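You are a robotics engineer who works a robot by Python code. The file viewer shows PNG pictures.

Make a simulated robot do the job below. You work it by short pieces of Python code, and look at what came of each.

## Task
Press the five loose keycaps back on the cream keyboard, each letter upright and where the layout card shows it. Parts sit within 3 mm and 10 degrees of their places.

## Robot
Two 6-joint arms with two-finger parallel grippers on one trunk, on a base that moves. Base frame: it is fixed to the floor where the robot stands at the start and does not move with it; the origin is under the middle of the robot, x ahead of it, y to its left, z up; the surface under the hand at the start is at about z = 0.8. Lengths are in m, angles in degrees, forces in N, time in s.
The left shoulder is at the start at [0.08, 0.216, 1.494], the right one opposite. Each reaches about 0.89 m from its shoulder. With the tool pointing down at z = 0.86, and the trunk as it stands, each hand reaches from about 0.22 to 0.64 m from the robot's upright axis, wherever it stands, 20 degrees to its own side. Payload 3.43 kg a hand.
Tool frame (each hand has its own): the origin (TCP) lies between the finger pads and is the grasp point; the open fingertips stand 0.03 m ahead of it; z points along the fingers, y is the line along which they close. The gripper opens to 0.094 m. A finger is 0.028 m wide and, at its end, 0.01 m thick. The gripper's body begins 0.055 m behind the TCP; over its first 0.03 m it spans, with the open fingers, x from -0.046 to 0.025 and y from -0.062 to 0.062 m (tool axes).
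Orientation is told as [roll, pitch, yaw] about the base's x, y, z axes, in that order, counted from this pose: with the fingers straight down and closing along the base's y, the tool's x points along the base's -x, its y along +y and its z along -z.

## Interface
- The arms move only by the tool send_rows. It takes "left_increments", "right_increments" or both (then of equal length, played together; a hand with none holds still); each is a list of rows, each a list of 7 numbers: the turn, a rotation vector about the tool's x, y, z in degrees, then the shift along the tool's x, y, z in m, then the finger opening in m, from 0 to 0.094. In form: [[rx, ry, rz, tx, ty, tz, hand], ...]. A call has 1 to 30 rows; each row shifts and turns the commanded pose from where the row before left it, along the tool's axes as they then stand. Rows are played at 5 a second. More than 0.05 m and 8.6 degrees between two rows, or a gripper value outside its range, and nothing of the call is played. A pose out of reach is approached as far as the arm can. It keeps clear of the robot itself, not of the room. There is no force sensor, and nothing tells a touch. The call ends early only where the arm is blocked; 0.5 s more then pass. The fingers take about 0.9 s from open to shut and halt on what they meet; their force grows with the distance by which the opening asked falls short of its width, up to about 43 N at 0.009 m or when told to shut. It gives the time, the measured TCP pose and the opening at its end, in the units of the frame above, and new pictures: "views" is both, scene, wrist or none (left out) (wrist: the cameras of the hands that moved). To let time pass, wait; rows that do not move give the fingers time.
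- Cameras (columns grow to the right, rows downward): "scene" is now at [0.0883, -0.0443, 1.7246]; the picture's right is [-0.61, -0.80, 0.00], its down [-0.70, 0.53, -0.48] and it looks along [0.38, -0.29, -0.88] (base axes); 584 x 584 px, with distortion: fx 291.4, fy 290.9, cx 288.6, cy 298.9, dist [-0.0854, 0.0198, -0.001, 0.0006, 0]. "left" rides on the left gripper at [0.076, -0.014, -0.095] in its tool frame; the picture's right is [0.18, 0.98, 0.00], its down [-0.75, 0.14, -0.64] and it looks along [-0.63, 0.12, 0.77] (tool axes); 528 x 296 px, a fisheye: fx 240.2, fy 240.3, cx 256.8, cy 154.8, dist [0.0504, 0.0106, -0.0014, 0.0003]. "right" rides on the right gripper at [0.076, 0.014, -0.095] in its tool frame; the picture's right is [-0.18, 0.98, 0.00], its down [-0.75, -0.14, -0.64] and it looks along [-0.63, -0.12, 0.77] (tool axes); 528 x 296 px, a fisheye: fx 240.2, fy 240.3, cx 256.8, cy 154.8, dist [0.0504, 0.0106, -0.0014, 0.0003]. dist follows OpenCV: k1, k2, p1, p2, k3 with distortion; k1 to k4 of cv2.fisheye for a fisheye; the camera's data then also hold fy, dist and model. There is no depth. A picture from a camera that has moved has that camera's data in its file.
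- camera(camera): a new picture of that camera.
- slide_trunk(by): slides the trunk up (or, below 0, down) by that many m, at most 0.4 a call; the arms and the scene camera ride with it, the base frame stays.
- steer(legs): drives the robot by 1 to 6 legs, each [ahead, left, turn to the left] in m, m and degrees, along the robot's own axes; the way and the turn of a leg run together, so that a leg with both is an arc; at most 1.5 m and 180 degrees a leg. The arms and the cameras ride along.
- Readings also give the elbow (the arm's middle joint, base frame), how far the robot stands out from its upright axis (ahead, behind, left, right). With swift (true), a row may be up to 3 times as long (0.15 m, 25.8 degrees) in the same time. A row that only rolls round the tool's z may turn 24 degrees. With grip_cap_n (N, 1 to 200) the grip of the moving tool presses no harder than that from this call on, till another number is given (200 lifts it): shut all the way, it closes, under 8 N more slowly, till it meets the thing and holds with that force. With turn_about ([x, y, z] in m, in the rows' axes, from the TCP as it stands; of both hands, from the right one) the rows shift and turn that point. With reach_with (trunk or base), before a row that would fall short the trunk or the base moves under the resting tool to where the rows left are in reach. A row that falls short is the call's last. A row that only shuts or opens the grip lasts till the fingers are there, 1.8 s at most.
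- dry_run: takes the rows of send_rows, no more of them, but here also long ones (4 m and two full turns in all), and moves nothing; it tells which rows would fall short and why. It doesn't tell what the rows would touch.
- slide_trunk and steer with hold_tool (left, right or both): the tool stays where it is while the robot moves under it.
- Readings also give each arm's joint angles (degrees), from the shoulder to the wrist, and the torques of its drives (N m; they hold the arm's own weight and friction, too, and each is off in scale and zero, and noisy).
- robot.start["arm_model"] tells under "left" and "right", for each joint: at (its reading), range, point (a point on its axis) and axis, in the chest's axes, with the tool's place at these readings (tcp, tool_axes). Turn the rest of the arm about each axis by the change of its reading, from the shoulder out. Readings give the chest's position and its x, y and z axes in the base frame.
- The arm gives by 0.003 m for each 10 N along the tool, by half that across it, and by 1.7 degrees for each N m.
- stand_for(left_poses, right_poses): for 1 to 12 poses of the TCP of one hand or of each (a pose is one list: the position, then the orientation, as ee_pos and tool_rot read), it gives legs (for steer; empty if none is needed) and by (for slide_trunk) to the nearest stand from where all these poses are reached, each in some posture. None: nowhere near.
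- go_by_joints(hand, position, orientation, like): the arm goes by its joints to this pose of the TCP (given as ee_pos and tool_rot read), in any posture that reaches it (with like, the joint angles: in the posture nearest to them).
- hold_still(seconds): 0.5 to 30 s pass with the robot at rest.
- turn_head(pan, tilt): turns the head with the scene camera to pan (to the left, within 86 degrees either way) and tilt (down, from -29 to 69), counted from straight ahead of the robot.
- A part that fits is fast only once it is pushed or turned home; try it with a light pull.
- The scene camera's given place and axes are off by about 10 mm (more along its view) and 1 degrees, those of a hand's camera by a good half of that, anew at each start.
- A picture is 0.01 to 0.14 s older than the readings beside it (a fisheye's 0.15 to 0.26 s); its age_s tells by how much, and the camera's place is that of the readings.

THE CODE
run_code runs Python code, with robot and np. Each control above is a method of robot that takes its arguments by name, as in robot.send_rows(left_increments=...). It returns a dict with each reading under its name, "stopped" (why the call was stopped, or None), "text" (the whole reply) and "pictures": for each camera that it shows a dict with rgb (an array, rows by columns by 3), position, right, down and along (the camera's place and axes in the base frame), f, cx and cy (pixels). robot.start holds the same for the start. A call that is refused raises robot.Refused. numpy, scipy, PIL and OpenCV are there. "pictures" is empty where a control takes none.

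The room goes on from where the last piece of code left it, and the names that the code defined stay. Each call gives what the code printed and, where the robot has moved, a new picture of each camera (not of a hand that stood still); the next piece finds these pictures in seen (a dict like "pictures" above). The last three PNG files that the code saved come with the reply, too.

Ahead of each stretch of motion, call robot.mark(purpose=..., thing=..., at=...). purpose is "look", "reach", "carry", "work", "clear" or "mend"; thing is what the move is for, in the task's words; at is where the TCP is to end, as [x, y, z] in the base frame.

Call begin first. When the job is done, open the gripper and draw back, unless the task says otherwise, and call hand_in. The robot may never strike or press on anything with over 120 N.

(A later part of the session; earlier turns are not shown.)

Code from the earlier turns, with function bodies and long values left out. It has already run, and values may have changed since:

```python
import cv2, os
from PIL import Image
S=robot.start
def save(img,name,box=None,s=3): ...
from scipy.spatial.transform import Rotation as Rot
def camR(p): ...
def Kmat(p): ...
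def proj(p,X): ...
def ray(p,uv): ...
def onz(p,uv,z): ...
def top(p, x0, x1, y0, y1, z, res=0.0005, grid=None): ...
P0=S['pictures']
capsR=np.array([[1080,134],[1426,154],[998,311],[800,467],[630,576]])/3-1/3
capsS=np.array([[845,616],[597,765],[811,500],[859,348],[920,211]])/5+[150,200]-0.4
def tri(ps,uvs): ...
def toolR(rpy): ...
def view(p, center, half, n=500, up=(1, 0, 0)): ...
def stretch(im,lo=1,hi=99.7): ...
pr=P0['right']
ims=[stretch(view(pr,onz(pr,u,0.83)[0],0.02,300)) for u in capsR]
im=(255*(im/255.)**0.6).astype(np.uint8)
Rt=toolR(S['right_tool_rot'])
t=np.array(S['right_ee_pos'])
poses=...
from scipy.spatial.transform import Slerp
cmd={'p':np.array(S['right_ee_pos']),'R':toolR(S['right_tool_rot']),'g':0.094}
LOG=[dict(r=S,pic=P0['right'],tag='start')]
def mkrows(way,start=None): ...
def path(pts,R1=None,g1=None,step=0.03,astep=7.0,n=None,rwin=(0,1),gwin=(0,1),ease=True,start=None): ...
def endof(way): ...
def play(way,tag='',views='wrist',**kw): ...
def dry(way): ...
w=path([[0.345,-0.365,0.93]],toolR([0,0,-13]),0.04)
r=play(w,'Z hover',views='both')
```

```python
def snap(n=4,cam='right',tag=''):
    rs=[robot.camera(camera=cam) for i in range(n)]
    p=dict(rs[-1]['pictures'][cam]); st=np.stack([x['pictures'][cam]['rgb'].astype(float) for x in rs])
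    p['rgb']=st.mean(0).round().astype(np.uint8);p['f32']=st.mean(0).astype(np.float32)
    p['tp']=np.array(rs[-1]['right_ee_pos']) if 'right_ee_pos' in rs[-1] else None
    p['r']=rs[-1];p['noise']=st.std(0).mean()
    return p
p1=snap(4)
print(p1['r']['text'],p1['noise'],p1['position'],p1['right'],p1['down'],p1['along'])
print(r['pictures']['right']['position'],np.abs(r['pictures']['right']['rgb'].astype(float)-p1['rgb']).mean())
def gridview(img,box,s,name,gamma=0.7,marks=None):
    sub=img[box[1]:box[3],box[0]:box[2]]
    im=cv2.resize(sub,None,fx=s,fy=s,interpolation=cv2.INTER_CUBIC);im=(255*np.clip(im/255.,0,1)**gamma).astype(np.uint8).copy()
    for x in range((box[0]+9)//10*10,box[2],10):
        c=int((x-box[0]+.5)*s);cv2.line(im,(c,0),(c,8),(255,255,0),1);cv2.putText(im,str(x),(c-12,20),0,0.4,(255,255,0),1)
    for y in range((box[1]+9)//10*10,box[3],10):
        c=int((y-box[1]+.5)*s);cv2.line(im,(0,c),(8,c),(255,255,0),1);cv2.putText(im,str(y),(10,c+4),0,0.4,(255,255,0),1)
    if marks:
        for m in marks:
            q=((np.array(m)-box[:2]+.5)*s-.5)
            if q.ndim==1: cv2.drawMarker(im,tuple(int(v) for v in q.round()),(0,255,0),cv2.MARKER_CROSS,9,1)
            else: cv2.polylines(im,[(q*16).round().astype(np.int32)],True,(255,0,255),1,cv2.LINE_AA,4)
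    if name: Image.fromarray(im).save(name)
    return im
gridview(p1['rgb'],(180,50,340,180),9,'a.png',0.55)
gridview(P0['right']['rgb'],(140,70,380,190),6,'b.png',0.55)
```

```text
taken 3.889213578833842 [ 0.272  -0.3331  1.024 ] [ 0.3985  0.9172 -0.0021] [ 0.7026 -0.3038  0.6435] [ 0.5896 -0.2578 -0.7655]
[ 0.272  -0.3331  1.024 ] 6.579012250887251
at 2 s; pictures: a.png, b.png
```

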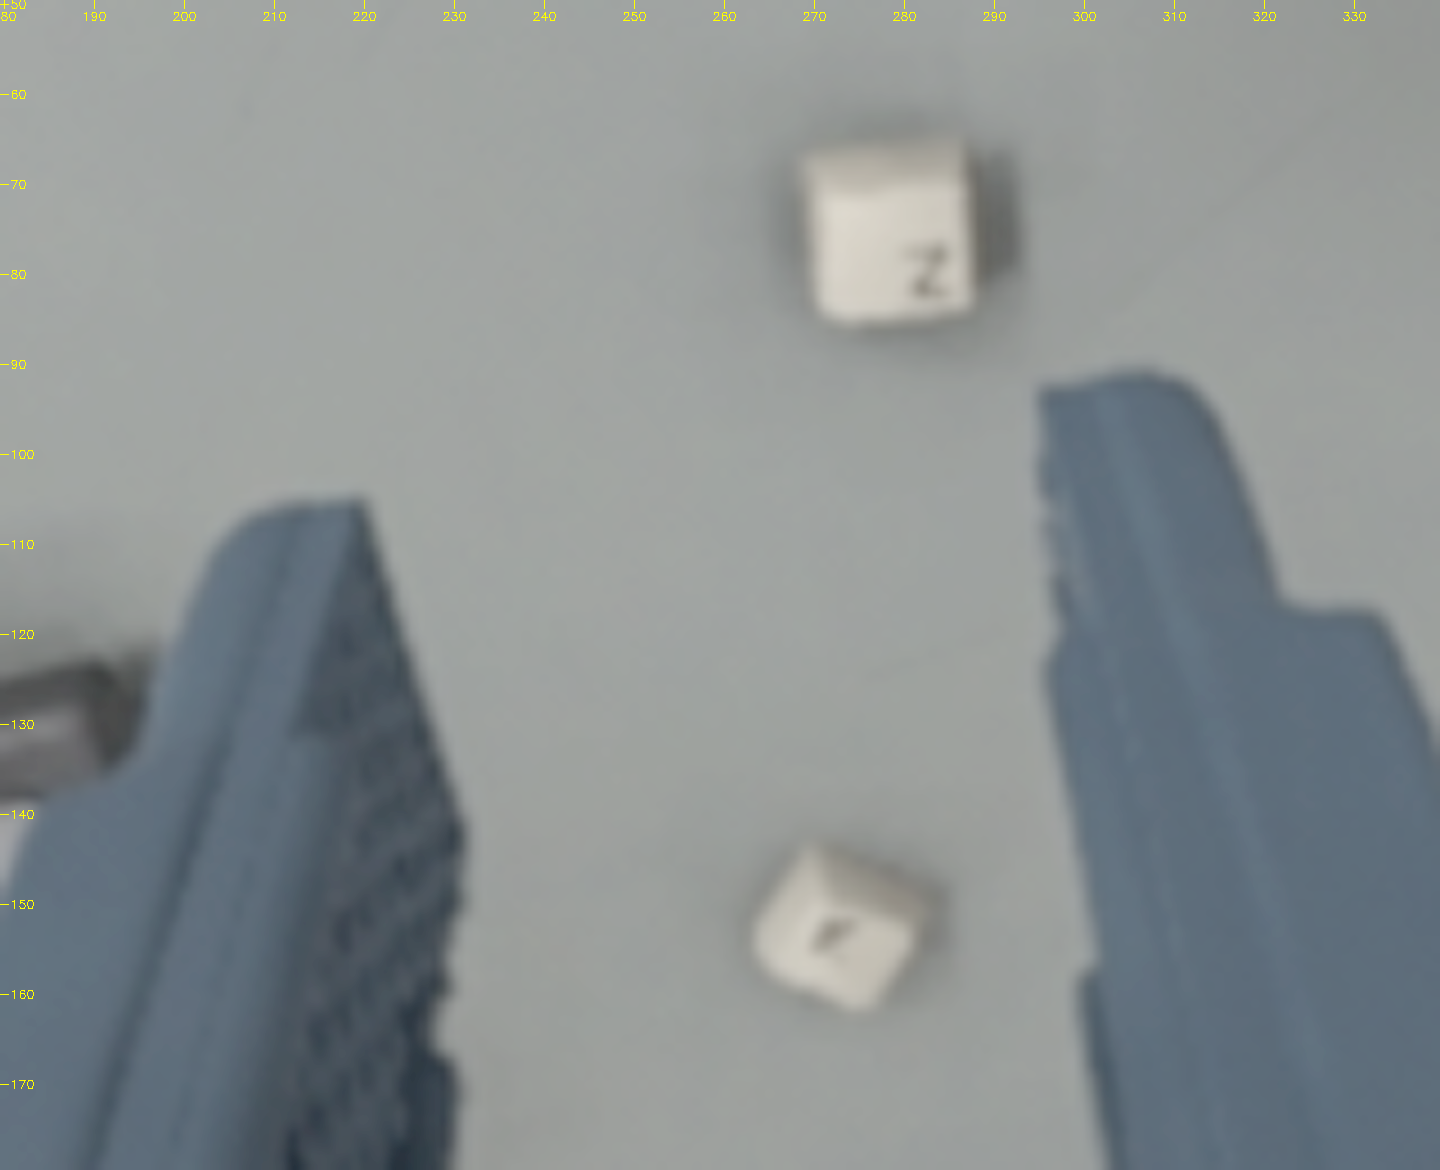

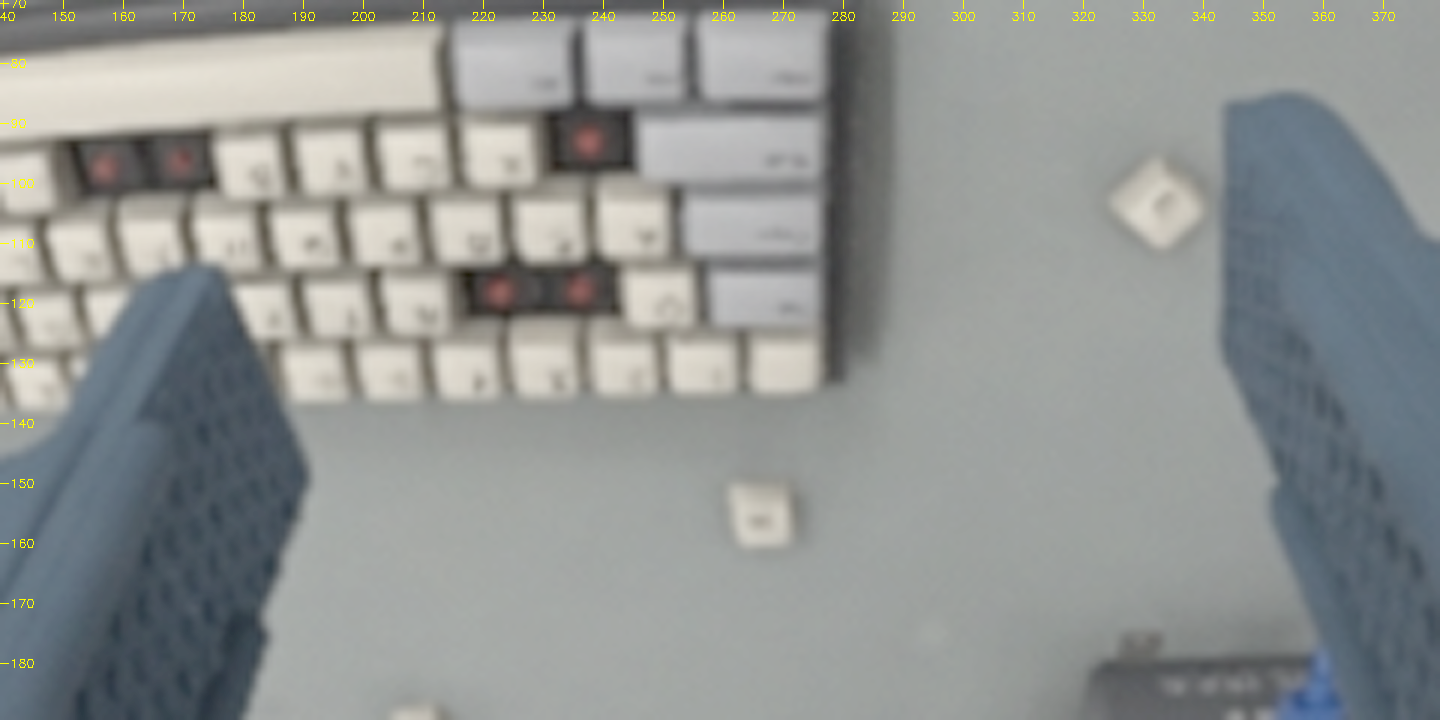

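```python
from scipy.optimize import least_squares
# nominal mount from the start data
def tool_from_pic(p):
    Rt=camR(p)@Rc0.T; return p['position']-Rt@tc0,Rt
_al=np.array([-0.63,-0.12,0.77])
Rt0=toolR(S['right_tool_rot']);Rc0=Rt0.T@camR(P0['right']);tc0=Rt0.T@(P0['right']['position']-np.array(S['right_ee_pos']))
u,_,vt=np.linalg.svd(Rc0);Rc0=u@vt
print(Rc0,tc0, tool_from_pic(p1)[0],Rot.from_matrix(tool_from_pic(p1)[1]@np.diag([-1.,1,-1])).as_euler('xyz',degrees=True))
p0=dict(P0['right'])
f=lambda x:(np.array(x)+.5)/3-.5
man={'Ctrl':([1294,243],[1206,291]),'Menu':([1337,246],[1283,278]),'Alt':([1382,253],[1353,268]),'Shift':([1330,287],[1268,349]),'Enter':([1351,326],[1279,417]),'Back':([1369,422],[1317,570]),
'O':([1470,381],[1508,442]),'P':([1440,379],[1462,457]),'0':([1470,425],[1508,516]),'M':([1468,303],[1506,305]),'corner':([1240,208],[1117,254]),
'Z':([1089,145],[849,240]),'cap2':([1428,157],[1402,107]),'cap3':([1002,312],[818,461]),'sZ':([714,281],[471,501]),'sM':([473,294],[282,542]),'sN':([510,291],[306,535]),'sE':([671,356],[471,573])}
for k,(a,b) in man.items():
    X,e=tri([p0,p1],[f(a),f(b)]);print(k,X.round(4),e)
```

```text
[[-0.18434024 -0.75421505 -0.63022086]
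 [ 0.98286185 -0.14072634 -0.11907423]
 [ 0.0011189  -0.64137021  0.76723073]] [ 0.0765      0.01496421 -0.09407403] [ 0.34345767 -0.3648926   0.93013677] [ -0.08178249  -0.14514803 -12.8589104 ]
Ctrl [ 0.4075 -0.241   0.8332] [array([-0.2, -0.1]), array([0.3, 0.1])]
Menu [ 0.4123 -0.2114  0.8319] [array([0.1, 0.3]), array([-0.2, -0.5])]
Alt [ 0.4152 -0.1843  0.8359] [array([-0.3, -0. ]), array([0.5, 0. ])]
Shift [ 0.4224 -0.2291  0.8525] [array([-0.2, -0.1]), array([0.4, 0.1])]
Enter [ 0.4223 -0.2419  0.8841] [array([-1.3, -1.2]), array([2.3, 1.7])]
Back [ 0.4513 -0.2448  0.9163] [array([-1.1, -0.7]), array([1.8, 1. ])]
O [ 0.4597 -0.1524  0.8922] [array([-0.3,  0.1]), array([ 0.4, -0.2])]
P [ 0.4554 -0.1762  0.893 ] [array([0.2, 0.4]), array([-0.3, -0.5])]
0 [ 0.4707 -0.1646  0.9113] [array([-0.3,  0.1]), array([ 0.5, -0.1])]
M [ 0.445  -0.1154  0.8458] [array([0.1, 0.4]), array([-0.1, -0.5])]
corner [ 0.3952 -0.2636  0.8154] [array([-0.2, -0.2]), array([0.4, 0.2])]
Z [ 0.3586 -0.3454  0.817 ] [array([-0., -0.]), array([0.1, 0. ])]
cap2 [ 0.3688 -0.1547  0.8239] [array([-0.3,  0. ]), array([ 0.5, -0.1])]
cap3 [ 0.4384 -0.3866  0.8145] [array([-0., -0.]), array([0.1, 0. ])]
sZ [ 0.3952 -0.518   0.8241] [array([0.1, 0.1]), array([-0.1, -0.1])]
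sM [ 0.378  -0.6322  0.822 ] [array([0.3, 0.7]), array([-0.5, -0.6])]
sN [ 0.3799 -0.6128  0.823 ] [array([0.2, 0.3]), array([-0.2, -0.2])]
sE [ 0.4295 -0.5471  0.8244] [array([0.2, 0.2]), array([-0.2, -0.2])]
at 2 s; pictures: none, as the robot has not moved
```

```python
Rc0=np.array([[-0.1845,0.9828,0],[-0.754,-0.1415,-0.6414],[-0.6304,-0.1183,0.7672]]).T
u,_,vt=np.linalg.svd(Rc0);Rc0=u@vt;tc0=np.array([0.076,0.0142,-0.095])
def rpy(R): return Rot.from_matrix(R@np.diag([-1.,1,-1])).as_euler('xyz',degrees=True)
MC=np.zeros(6)
def cal(p,m=None):
    m=MC if m is None else m
    q=dict(p);R=camR(p);u,_,vt=np.linalg.svd(R);R=u@vt
    Rt=R@Rc0.T;t=p['position']-Rt@tc0
    R2=R@Rot.from_rotvec(m[:3]).as_matrix()
    q.update(position=t+Rt@(tc0+m[3:6]),right=R2[:,0],down=R2[:,1],along=R2[:,2],T=t,Rt=Rt);return q
def gray(p): 
    return cv2.cvtColor(p.get('f32',p['rgb']).astype(np.float32),cv2.COLOR_RGB2GRAY)
def patch(p,X,e1,e2,half,res):
    a=np.arange(-half,half+1e-9,res);A,B=np.meshgrid(a,a)
    uv=proj(p,X+A[...,None]*e1+B[...,None]*e2).astype(np.float32)
    return cv2.remap(gray(p),uv[...,0],uv[...,1],cv2.INTER_CUBIC)
def match(pa,pb,X,e1,e2,half=0.012,srch=0.005,res=0.0004):
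    A=patch(pa,X,e1,e2,half,res);B=patch(pb,X,e1,e2,half+round(srch/res)*res,res)
    A=cv2.GaussianBlur(A,(0,0),1.2);B=cv2.GaussianBlur(B,(0,0),1.2)
    c=cv2.matchTemplate(B,A,cv2.TM_CCOEFF_NORMED);i,j=np.unravel_index(c.argmax(),c.shape)
    if not(0<i<c.shape[0]-1 and 0<j<c.shape[1]-1): return None
    di=0.5*(c[i-1,j]-c[i+1,j])/(c[i-1,j]-2*c[i,j]+c[i+1,j]);dj=0.5*(c[i,j-1]-c[i,j+1])/(c[i,j-1]-2*c[i,j]+c[i,j+1])
    n=(c.shape[0]-1)/2
    Y=X+e1*(j+dj-n)*res+e2*(i+di-n)*res
    return proj(pa,X),proj(pb,Y),c[i,j]
cp=np.array([tri([p0,p1],[f(man[k][0]),f(man[k][1])])[0] for k in['Ctrl','Menu','Alt','Shift','O','P','0','M','corner']])
cc=cp.mean(0);nrm=np.linalg.svd(cp-cc)[2][2];print('card n',nrm)
e1=np.cross(nrm,[0,0,1.]);e1/=np.linalg.norm(e1);e2=np.cross(nrm,e1)
TR=[]
for u in range(428,520,10):
    for v in range(80,150,10):
        rr=ray(p0,[u,v])[0];X=p0['position']+rr*((cc-p0['position'])@nrm)/(rr@nrm)
        ub=proj(p1,X)
        if u<412+(v-70)*0.33+8 or ub[0]>512 or ub[1]>195 or v<70+(u-412)*0.15+8: continue
        m=match(p0,p1,X,e1,e2,0.014)
        if m and m[2]>0.8: TR.append(dict(obs={0:m[0],1:m[1]},kind='card',c=m[2]))
ex,ey=np.array([1.,0,0]),np.array([0,1.,0])
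for k in['Z','cap2','cap3','sZ','sM','sN','sE']:
    X=tri([p0,p1],[f(man[k][0]),f(man[k][1])])[0]
    m=match(p0,p1,X,ex,ey,0.006 if k[0]!='s' else 0.012,0.003);print(k,m,f(man[k][1]))
    if k in('Z','cap2','cap3') and m: TR.append(dict(obs={0:m[0],1:m[1]},kind=k,c=m[2]))
    else: TR.append(dict(obs={0:f(man[k][0]),1:f(man[k][1])},kind=k,c=0.5))
for x,y in [(0.385,-0.57),(0.383,-0.59),(0.405,-0.57),(0.40,-0.60),(0.40,-0.63),(0.39,-0.66),(0.385,-0.69),(0.41,-0.69),(0.43,-0.58),(0.44,-0.59),(0.37,-0.66),(0.36,-0.69),(0.375,-0.545),(0.40,-0.72)]:
    m=match(p0,p1,np.array([x,y,0.831]),ex,ey,0.012,0.005);print(x,y,m)
    if m and m[2]>0.6: TR.append(dict(obs={0:m[0],1:m[1]},kind='kb',c=m[2]))
print(len(TR))
PICS=[p0,p1]
FING=[(0,0.094,[.014,-1,.03],(176.3,113.0),1.0),(0,0.094,[.014,1,.03],(343.5,86.5),.5),(0,0.094,[-.014,-1,.03],(191.3,148.5),1),(0,0.094,[-.014,1,.03],(342.8,128),1.5),
(1,0.04,[.014,-1,.03],(220.0,104.7),.5),(1,0.04,[.014,1,.03],(294.8,92.3),.5),(1,0.04,[-.014,-1,.03],(231.5,141.5),1)]
def BA(verbose=True):
    global MC,FP
    X0=np.array([tri([cal(PICS[i]) for i in t['obs']],list(t['obs'].values()))[0] for t in TR])
    def res(x):
        m=x[:6];fp=x[6:8];X=x[8:].reshape(-1,3);ps=[cal(p,m) for p in PICS];o=[]
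        for i,p in enumerate(ps):
            idx=[k for k,t in enumerate(TR) if i in t['obs']]
            if idx: o.append(((proj(p,X[idx])-np.array([TR[k]['obs'][i] for k in idx]))/np.array([0.25 if TR[k]['c']>0.8 else 0.6 for k in idx])[:,None]).ravel())
        for i,g,c,uv,s in FING:
            q=np.array([c[0]+np.sign(c[0])*fp[0],c[1]*(g/2+fp[1]),c[2]]);p=ps[i]
            o.append((proj(p,p['T']+p['Rt']@q)-uv)/s)
        o+= [m[:3]/0.01,m[3:]/0.006,fp/0.0005]
        return np.concatenate(o)
    s=least_squares(res,np.r_[MC,0,0,X0.ravel()],loss='soft_l1',x_scale=0.001)
    MC=s.x[:6];FP=s.x[6:8];C=np.linalg.inv(s.jac.T@s.jac);sd=np.sqrt(np.diag(C))
    for t,X in zip(TR,s.x[8:].reshape(-1,3)): t['X']=X
    print('rot deg',np.degrees(MC[:3]).round(2),np.degrees(sd[:3]).round(2),'t mm',(MC[3:]*1e3).round(2),(sd[3:6]*1e3).round(2),'fp',FP*1e3,'rms',np.sqrt(np.mean(s.fun**2)))
    print('finger res',s.fun[-8-2*len(FING):-8].round(1))
    if verbose:
        for k,t in enumerate(TR):
            if t['kind']!='card': print(t['kind'],t['X'].round(4),(sd[8+3*k:11+3*k]*1e3).round(1))
BA()
```

```text
card n [ 0.84822803 -0.17782771 -0.49888527]
Z (array([362.65639049,  47.97923775]), array([282.84234506,  80.05114873]), np.float32(0.97628456)) [282.66666667  79.66666667]
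cap2 (array([475.34558921,  52.02865737]), array([467.04993918,  35.68415117]), np.float32(0.9485789)) [467.          35.33333333]
cap3 (array([333.66210573, 103.65477836]), array([272.2858747 , 153.73388956]), np.float32(0.96008515)) [272.33333333 153.33333333]
sZ None [156.66666667 166.66666667]
sM (array([157.68196698,  98.32246192]), array([ 93.60540177, 180.86065886]), np.float32(0.92370373)) [ 93.66666667 180.33333333]
sN None [101.66666667 178.        ]
sE None [156.66666667 190.66666667]
0.385 -0.57 (array([198.00565816,  96.33249737]), array([121.78478387, 176.43606866]), np.float32(0.9540541))
0.383 -0.59 (array([183.87706469,  98.01489103]), array([111.50791453, 179.22143411]), np.float32(0.9527254))
0.405 -0.57 (array([202.4612474 , 109.06660283]), array([131.79111651, 186.51982225]), np.float32(0.9340953))
0.4 -0.6 (array([181.45774804, 110.07146244]), array([115.60650549, 189.2339791 ]), np.float32(0.9199884))
0.4 -0.63 (array([162.74816204, 114.16428942]), array([102.71043458, 193.29997218]), np.float32(0.6746569))
0.39 -0.66 (array([142.50599524, 112.474874  ]), array([ 87.56220506, 193.65574861]), np.float32(0.9287258))
0.385 -0.69 None
0.41 -0.69 None
0.43 -0.58 (array([201.26853235, 125.19590601]), array([138.9875527 , 199.89204083]), np.float32(0.9503346))
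0.44 -0.59 (array([197.08011352, 131.93931788]), array([138.88325497, 205.54496296]), np.float32(0.93281835))
0.37 -0.66 (array([136.81881592, 100.6634879 ]), array([ 78.10827283, 184.83227037]), np.float32(0.9441107))
0.36 -0.69 None
0.375 -0.545 (array([213.69799362,  85.87063559]), array([129.24998081, 165.50618034]), np.float32(0.9693397))
0.4 -0.72 None
51
rot deg [-0.15 -0.29 -0.35] [0.28 0.1  0.15] t mm [-4.73 -2.5   7.19] [1.05 0.24 1.3 ] fp [-0.55842089  0.71418709] rms 0.3133387773836903
finger res [-0.2  0.2 -0.1 -0.5  0.1  0.2 -0.1 -0.7  0.2 -0.2 -0.1  0.4  0.3  1. ]
Z [ 0.3632 -0.3505  0.8096] [0.9 0.4 1.5]
cap2 [ 0.3735 -0.1591  0.8138] [1.5 2.5 3.2]
cap3 [ 0.4425 -0.3917  0.8083] [1.1 0.4 1.5]
sZ [ 0.3994 -0.5226  0.8187] [1.4 1.1 2.1]
sM [ 0.3825 -0.6363  0.8177] [1.7 2.1 2.8]
sN [ 0.3843 -0.6169  0.8187] [1.5 1.7 2.4]
sE [ 0.4337 -0.5515  0.8193] [1.7 1.3 2.3]
kb [ 0.3902 -0.5746  0.825 ] [1.1 0.6 1.6]
kb [ 0.3886 -0.5948  0.8246] [1.2 0.7 1.6]
kb [ 0.4101 -0.5745  0.8252] [1.1 0.6 1.6]
kb [ 0.4057 -0.6049  0.8245] [1.2 0.7 1.7]
kb [ 0.4054 -0.6353  0.8242] [1.7 2.  2.6]
kb [ 0.3964 -0.6661  0.8234] [1.3 1.  1.9]
kb [ 0.435  -0.5844  0.8255] [1.2 0.7 1.7]
kb [ 0.4451 -0.5944  0.8254] [1.2 0.8 1.8]
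kb [ 0.3764 -0.6663  0.8231] [1.3 1.  1.8]
kb [ 0.3799 -0.5495  0.8253] [1.1 0.5 1.4]
at 2 s; pictures: none, as the robot has not moved
```

```python
def Rz(a): return Rot.from_euler('z',a,degrees=True).as_matrix()
SQ=np.array([[1,1,0],[1,-1,0],[-1,-1,0],[-1,1,0.]])
def capverts(c,R,wt=0.0135,wb=0.018,h=0.009):
    # c: centre of the top face
    return c+(SQ*wt/2)@R.T, c+(SQ*wb/2-[0,0,h])@R.T
def capmarks(p,c,R,**k):
    t,b=capverts(np.array(c),R,**k);return [proj(p,t),proj(p,b)]
def around(p,X,h=22):
    u,v=proj(p,np.array(X,float)).round().astype(int);return (u-h,v-h,u+h,v+h)
c0,c1=cal(p0),cal(p1)
Zc=np.array([0.3602,-0.3540,0.8096])
a=np.hstack([gridview(p['rgb'],around(p,Zc,20),16,None,0.8,capmarks(p,Zc,Rz(-15))) for p in(c0,c1)])
b=np.hstack([top(p,0.34,0.38,-0.374,-0.334,0.8096,0.04/640,0.005)[:640,:640] for p in(c0,c1)])
Image.fromarray(np.vstack([a,b])).save('a.png')
Image.fromarray(top(c0,0.33,0.50,-0.78,-0.46,0.825,0.0002,0.02)).save('b.png')
```

```text
at 2 s; pictures: a.png, b.png
```

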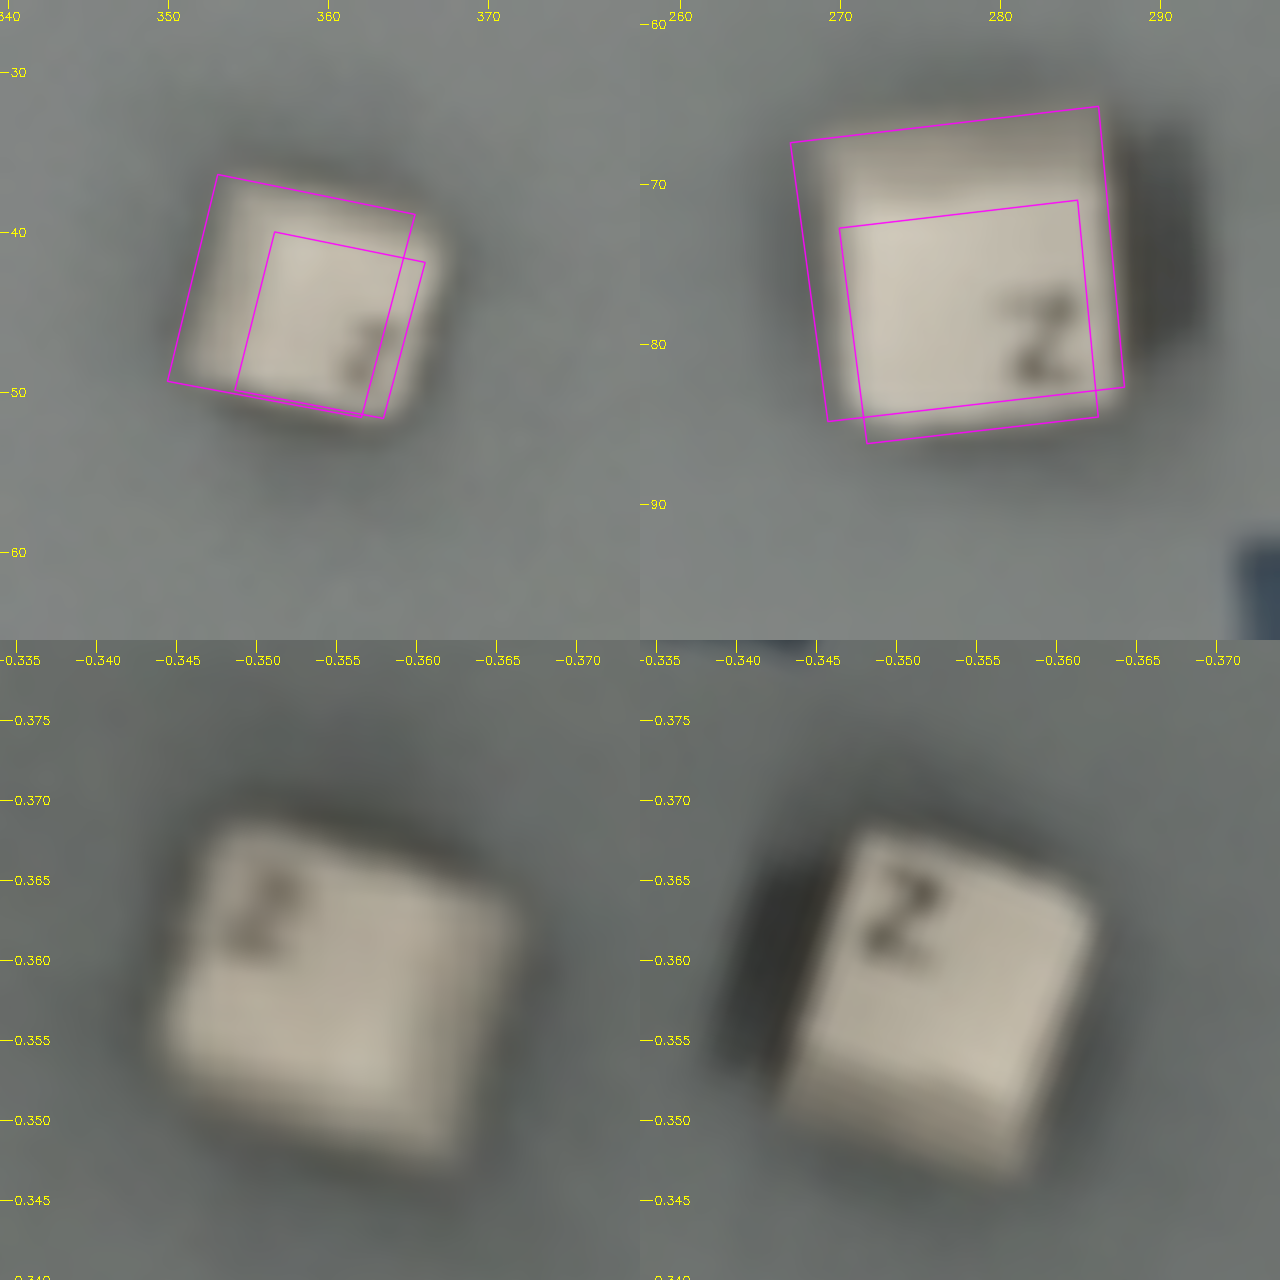

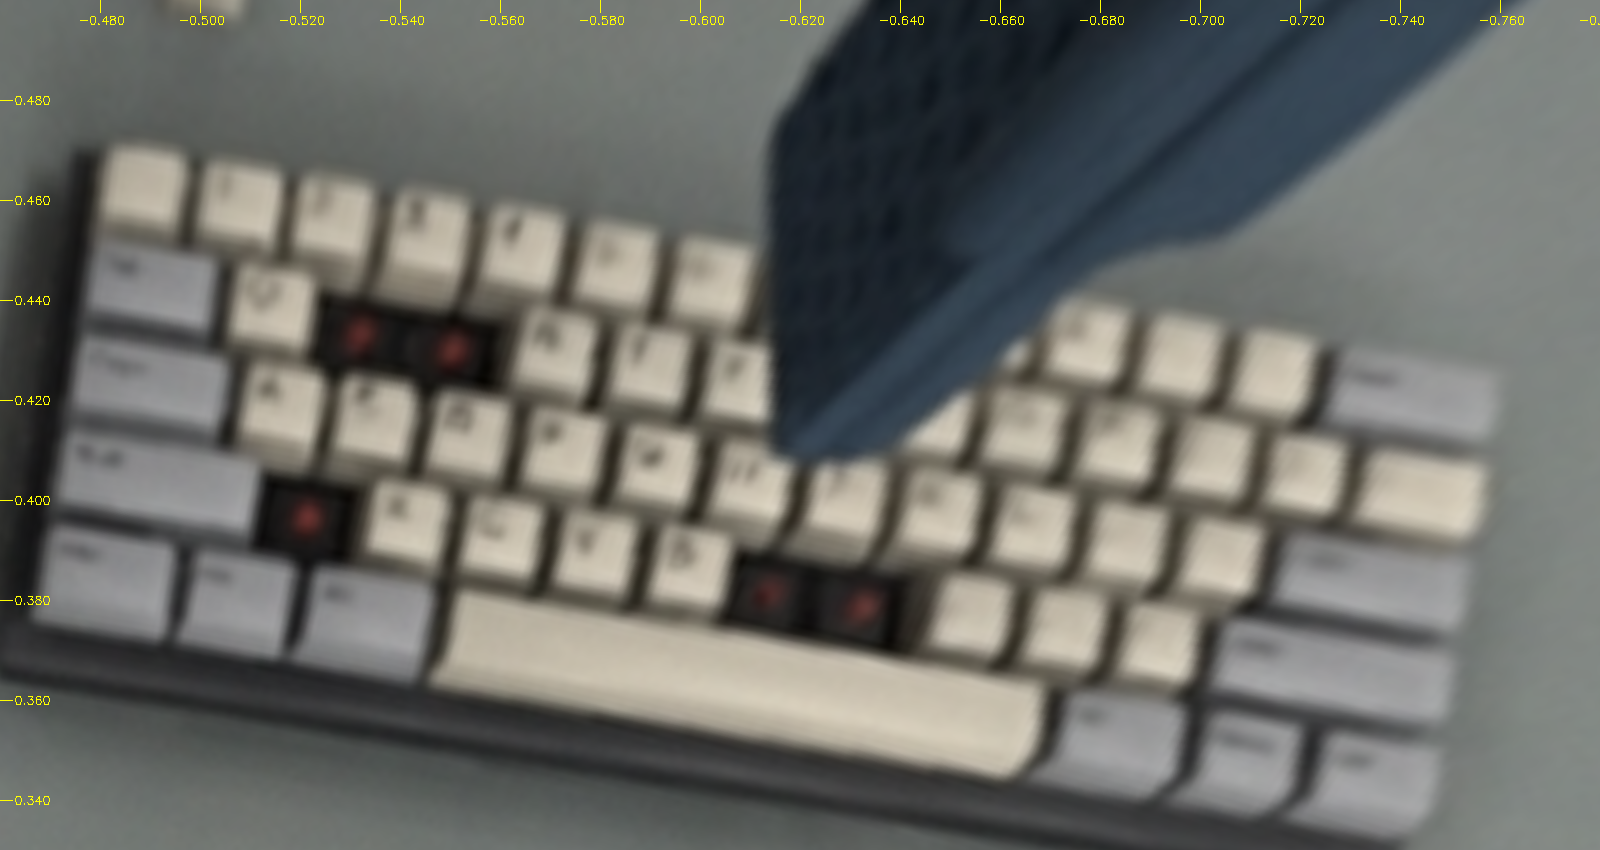

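```python
def state(tag='',n=3):
    p=snap(n);p['g']=LOG[-1]['r']['right_opening'];p['cmd']=dict(cmd);p['tag']=tag;PICS.append(p);c=cal(p)
    print('#%d'%(len(PICS)-1),tag,'T',c['T'].round(4),'rpy',rpy(c['Rt']).round(2),'T-cmd mm',((c['T']-cmd['p'])*1e3).round(2),'deg',Rot.from_matrix(c['Rt']@cmd['R'].T).as_rotvec(degrees=True).round(2))
    return c
print(c1['T']-cmd['p'],rpy(c1['Rt']),c0['T'],rpy(c0['Rt']))
off=c1['T']-cmd['p']
w=path([np.array([0.3597,-0.3532,0.855])-off],toolR([0,0,-18]),0.03,step=0.025)
r=play(w,'Z pre')
c2=state('Z pre')
gridview(c2['rgb'],(200,70,320,170),10,'a.png',0.6,capmarks(c2,[0.3597,-0.3532,0.8096],Rz(-18),wt=0.0145))
save(c2['rgb'],'b.png',None,3)
```

```text
[-0.00190516  0.00087072 -0.00079107] [ -0.14431269  -0.13013198 -12.85112045] [ 0.33907707 -0.48162744  1.02367085] [0.03748953 0.01499126 0.00783753]
Z pre 4 rows; t 3.4 pos [0.36, -0.353, 0.8534] rot [-0.1, 0.2, -18.1] open 0.0302 err mm [-1.6  1.1 -2.4] deg [-0.03  0.22 -0.1 ] stopped None chest z 1.4938
   joints [26.1, -5.9, 0.0, 89.9, -0.1, -84.0, -8.0] torq [-0.35, 6.65, -0.39, 6.68, 0.05, -0.05, 0.03]
#2 Z pre T [ 0.3599 -0.3523  0.853 ] rpy [ -0.03  -0.02 -17.93] T-cmd mm [-1.66  1.8  -2.76] deg [-0.04 -0.    0.07]
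at 4 s; pictures: scene, right, a.png, b.png
```

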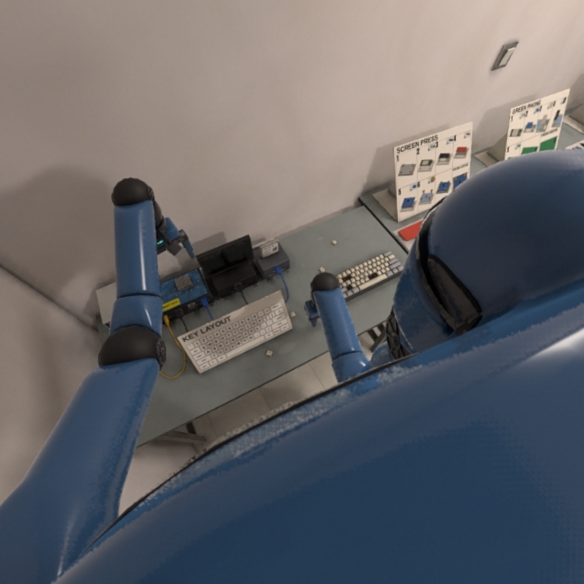

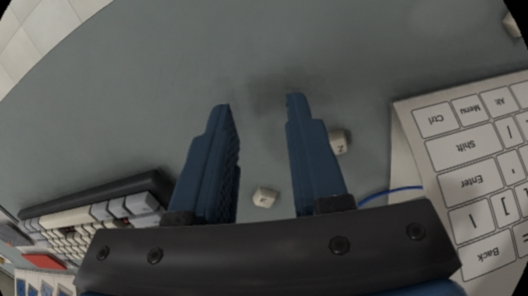

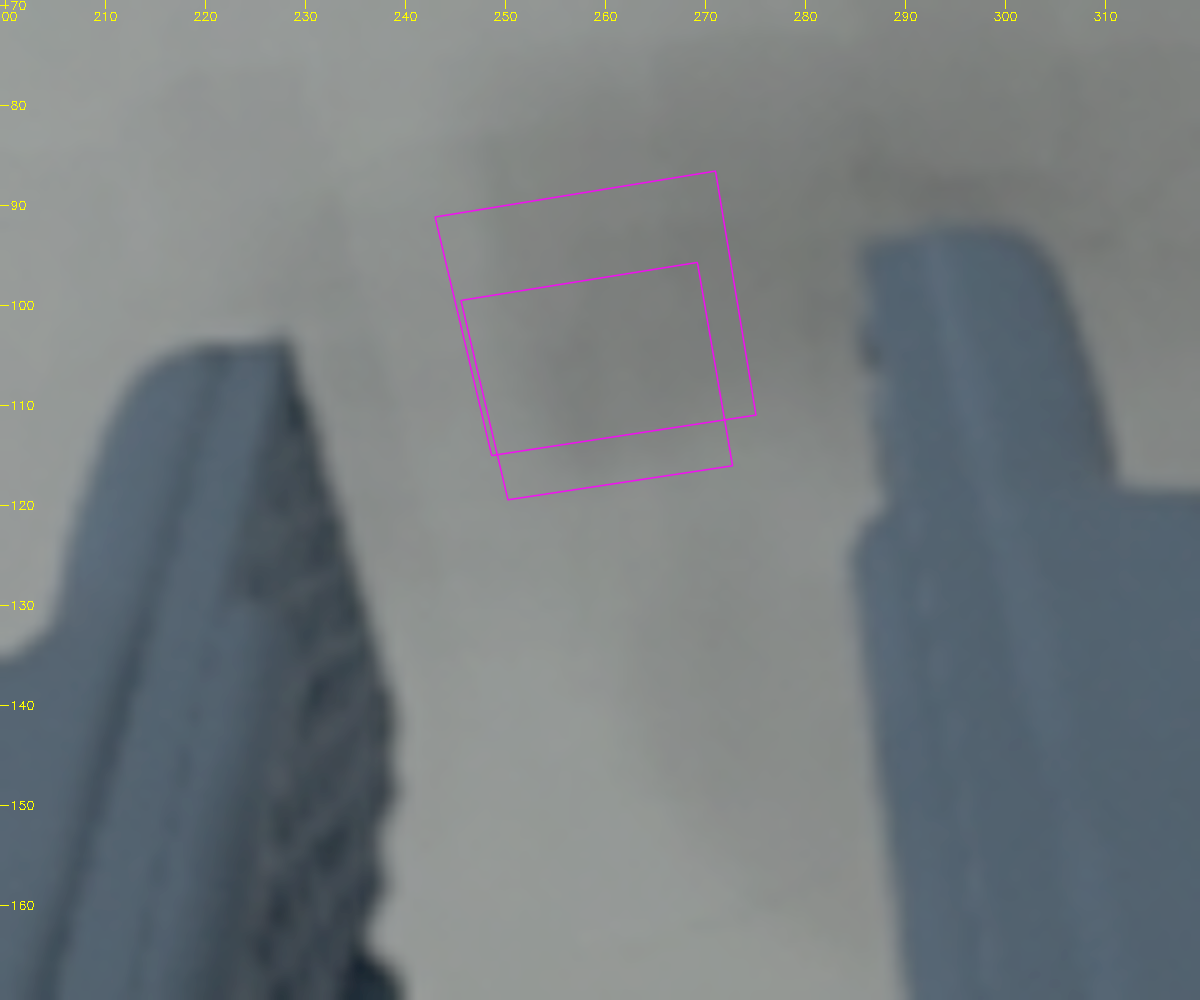

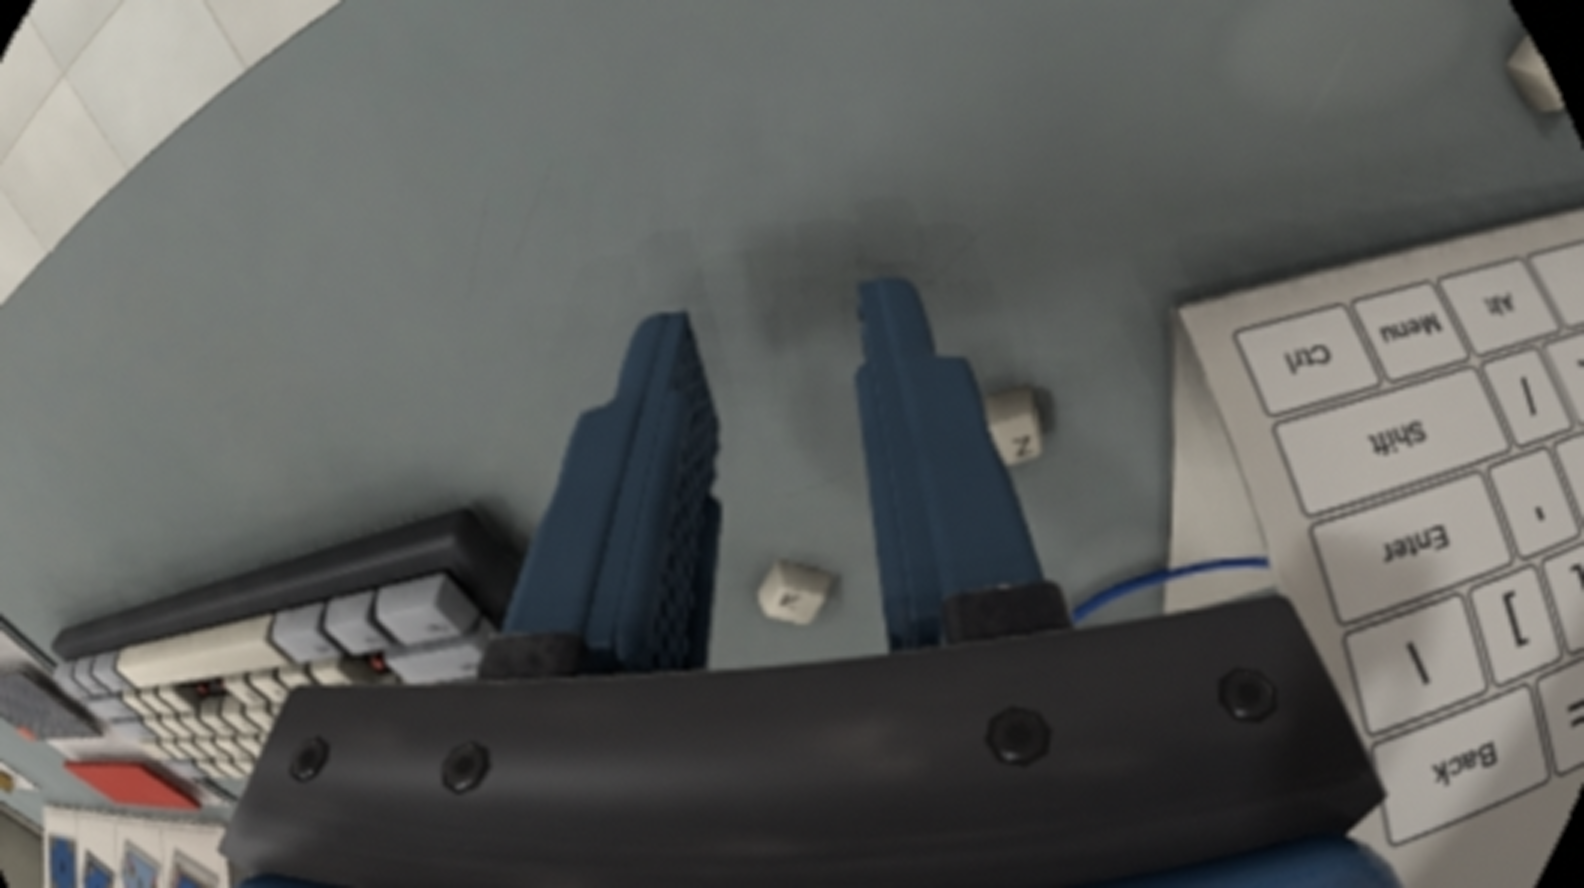

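```python
for t in TR:
    if t['kind'] in('Z','cap2','cap3','sZ','sM','sN'): print(t['kind'],proj(c2,t['X']).round(1))
print('Z legend now',onz(c2,f([1022,447]),0.8096),'cap3 legend seen',f([790,601]))
a=gridview(S['pictures']['scene']['rgb'],(260,260,380,370),6,None,0.7)
b=gridview(LOG[1]['r']['pictures']['scene']['rgb'],(260,260,380,370),6,None,0.7)
sc=snap(3,'scene')
c=gridview(sc['rgb'],(260,260,380,370),6,None,0.7)
Image.fromarray(np.hstack([a,b,c])).save('a.png')
Image.fromarray(top(c2,0.33,0.47,-0.42,-0.24,0.8096,0.00015,0.01)).save('b.png')
print(LOG[-1]['r']['text'])
```

```text
Z [265.9 110.4]
cap2 [523.6  25.2]
cap3 [265.2 200.7]
sZ [128.2 219.6]
sM [ 69.2 229.1]
sN [ 76.2 227.9]
Z legend now [[ 0.4154748 -0.3168689  0.8096   ]] cap3 legend seen [263. 200.]
clock: 3.4
left_ee_pos: [0.6357, -0.0531, 1.1337]
left_tool_rot: [0.0, 0.0, 0.1]
left_opening: 0.0938
left_joint angles: [-25.8, 49.9, 0.0, 55.8, 0.0, -105.7, 25.8]
left_joint torques: [-1.4, 30.52, -2.2, 9.9, -0.14, -0.34, -0.05]
left_elbow: [0.3501, 0.0864, 1.2884]
right_ee_pos: [0.36, -0.353, 0.8534]
right_tool_rot: [-0.1, 0.2, -18.1]
right_opening: 0.0302
right_joint angles: [26.1, -5.9, 0.0, 89.9, -0.1, -84.0, -8.0]
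right_joint torques: [-0.35, 6.65, -0.39, 6.68, 0.05, -0.05, 0.03]
right_elbow: [0.0802, -0.2164, 1.1277]
right joints allow a turn about the tool's z of: [180.0, -160.0]
trunk travel left (down, up): [-0.825, 0.015]
robot x, y, heading: [0.0002, 0.0006, 0.1]
stands out: [0.686, 0.332, 0.309, 0.406]
chest position: [-0.0001, -0.0003, 1.4938]
chest axes: [[1.0, 0.0, -0.0002], [0.0, 1.0, 0.0001], [0.0002, -0.0001, 1.0]]
head pan, tilt: [-37.3, 61.1]
at 4 s; pictures: b.png
```

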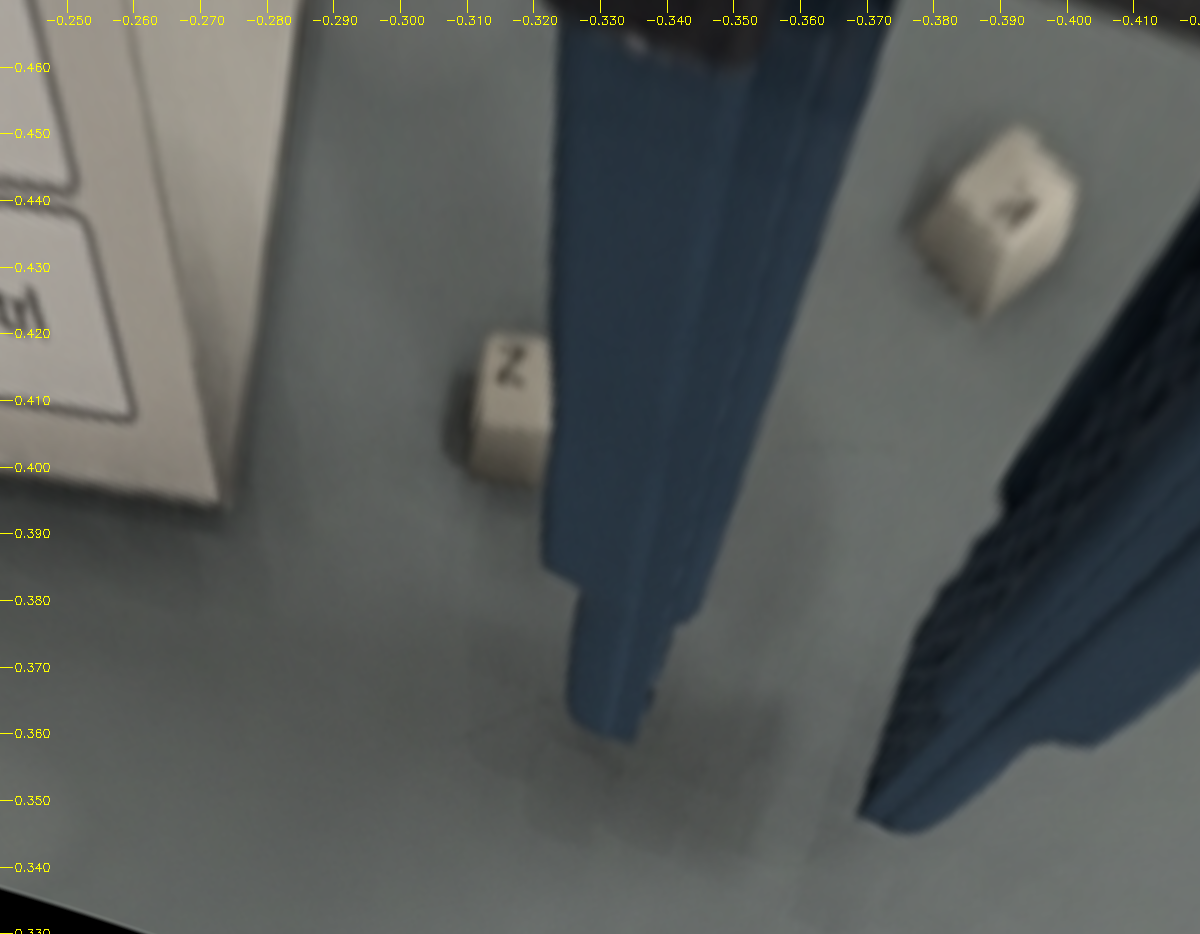

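View /workdir/runs/start0/a.png

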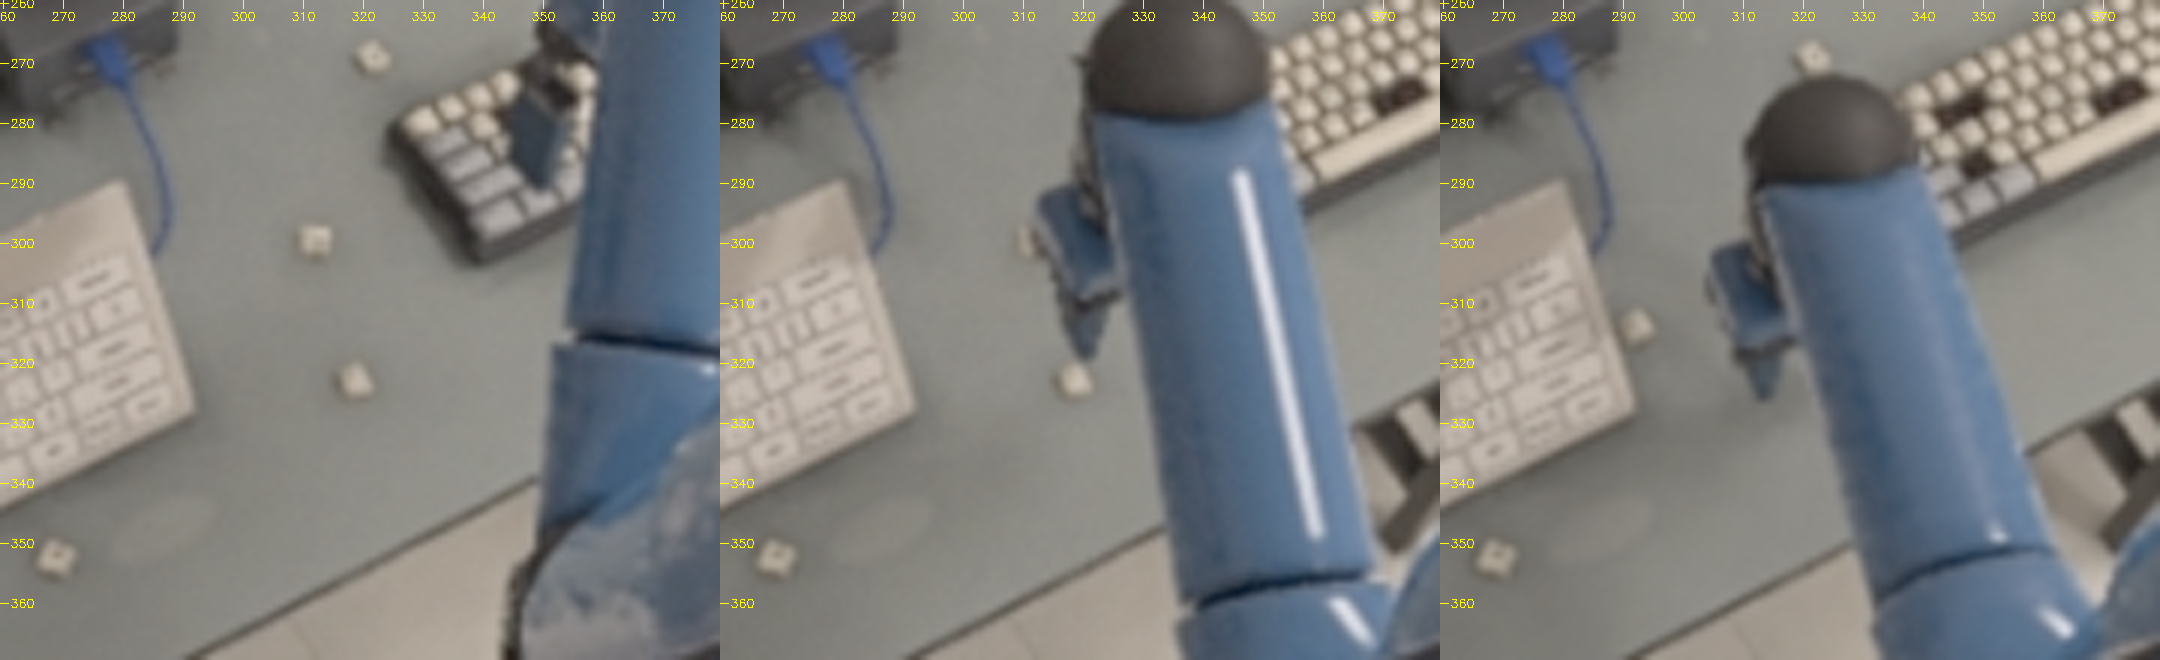

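```python
def refit_card():
    cp=np.array([t['X'] for t in TR if t['kind']=='card']);cc=cp.mean(0);n=np.linalg.svd(cp-cc)[2][2]
    e1=np.cross(n,[0,0,1.]);e1/=np.linalg.norm(e1);return cc,n,e1,np.cross(n,e1)
cc,nrm,e1,e2=refit_card();print(cc,nrm)
c0,c1,c2=[cal(p) for p in PICS[:3]]
for t in TR:
    if t['kind']=='card':
        u=proj(c2,t['X'])
        if u[0]<505 and u[1]<250 and u[0]>420+max(0,u[1]-150)*0.6:
            X=t['X'];m=match(c1,c2,X,e1,e2,0.012,0.004)
            if m and m[2]>0.85: t['obs'][2]=m[1]+(t['obs'][1]-m[0])*1.3; print(u.round(1),(t['obs'][2]-u).round(2),m[2])
    if t['kind']=='cap3':
        m=match(c1,c2,t['X'],ex,ey,0.006,0.003);t['obs'][2]=m[1];print('cap3',m,proj(c2,t['X']))
# extra card points seen in views 1 and 2
for k in range(-6,7):
  for l in range(-6,7):
    X=cc+e1*0.015*k+e2*0.015*l;u=proj(c2,X);v=proj(c1,X)
    if u[0]<508 and u[1]<250 and u[0]>420+max(0,u[1]-130)*0.5 and u[1]>112-(u[0]-420)*0.25 and v[1]<190:
        m=match(c1,c2,X,e1,e2,0.011,0.004)
        if m and m[2]>0.88: TR.append(dict(obs={1:m[0],2:m[1]},kind='card',c=m[2]))
FING+= [(2,0.03,[.014,-1,.03],(228.5,103.2),.5),(2,0.03,[.014,1,.03],(285.6,93.6),.5),(2,0.03,[-.014,-1,.03],(239.2,140.5),1)]
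BA()
```

```text
[ 0.44357782 -0.20324069  0.86645112] [ 0.85575788 -0.12427158 -0.50223006]
[434.9 148. ] [-3.91 -1.22] 0.976112
[457.7 138.9] [-4.03 -1.48] 0.9794224
[458.6 167. ] [-3.74 -1.97] 0.8766198
[480.2 129. ] [-3.64 -1.26] 0.98470527
[481.5 156.1] [-3.84 -1.45] 0.98153746
[482.1 183. ] [-3.69 -1.48] 0.8720963
[480.8 237.3] [-3.66 -1.55] 0.9038209
[501.3 119.4] [-3.68 -1.26] 0.98113465
[503.5 146.2] [-3.66 -1.41] 0.9770418
[504.7 173.1] [-3.59 -1.44] 0.9826535
[504.9 199.9] [-3.51 -1.48] 0.97787374
[504. 226.] [-3.55 -1.49] 0.9138246
cap3 (array([272.31394287, 153.77063423]), array([262.82888348, 199.83529175]), np.float32(0.97140765)) [265.16986138 200.69465353]
rot deg [-1.1  -0.74 -0.46] [0.09 0.09 0.1 ] t mm [-0.96 -0.68  5.13] [1.18 0.23 1.9 ] fp [-0.08368067  1.39527193] rms 0.9578804623630646
finger res [ 0.9 -0.1 -1.8 -0.   1.5 -0.3 -0.7 -0.5 -0.4 -0.2  0.1  0.5  0.3  0.8
 -0.5 -0.2  0.6  0.4  0.2  0.7]
Z [ 0.364  -0.3512  0.8095] [1.1 0.6 2. ]
cap2 [ 0.3792 -0.1494  0.8032] [2.  3.1 4. ]
cap3 [ 0.4442 -0.3935  0.8095] [1.8 0.8 2.5]
sZ [ 0.3991 -0.5242  0.8236] [1.6 1.2 2.4]
sM [ 0.3811 -0.6366  0.8252] [1.5 1.9 2.4]
sN [ 0.3831 -0.6176  0.8257] [1.6 1.8 2.4]
sE [ 0.4332 -0.5531  0.8253] [1.7 1.4 2.4]
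kb [ 0.3893 -0.5756  0.8312] [1.2 0.7 1.7]
kb [ 0.3874 -0.5956  0.8312] [1.2 0.8 1.7]
kb [ 0.4091 -0.5756  0.8316] [1.2 0.7 1.7]
kb [ 0.4045 -0.6057  0.8315] [1.2 0.8 1.7]
kb [ 0.4038 -0.6356  0.832 ] [1.9 2.2 2.7]
kb [ 0.3947 -0.666   0.8317] [1.3 1.1 1.7]
kb [ 0.4341 -0.5856  0.8323] [1.2 0.8 1.7]
kb [ 0.444  -0.5956  0.8325] [1.2 0.8 1.7]
kb [ 0.3747 -0.6661  0.8312] [1.3 1.1 1.7]
kb [ 0.3791 -0.5506  0.8308] [1.2 0.7 1.7]
at 4 s; pictures: none, as the robot has not moved
```

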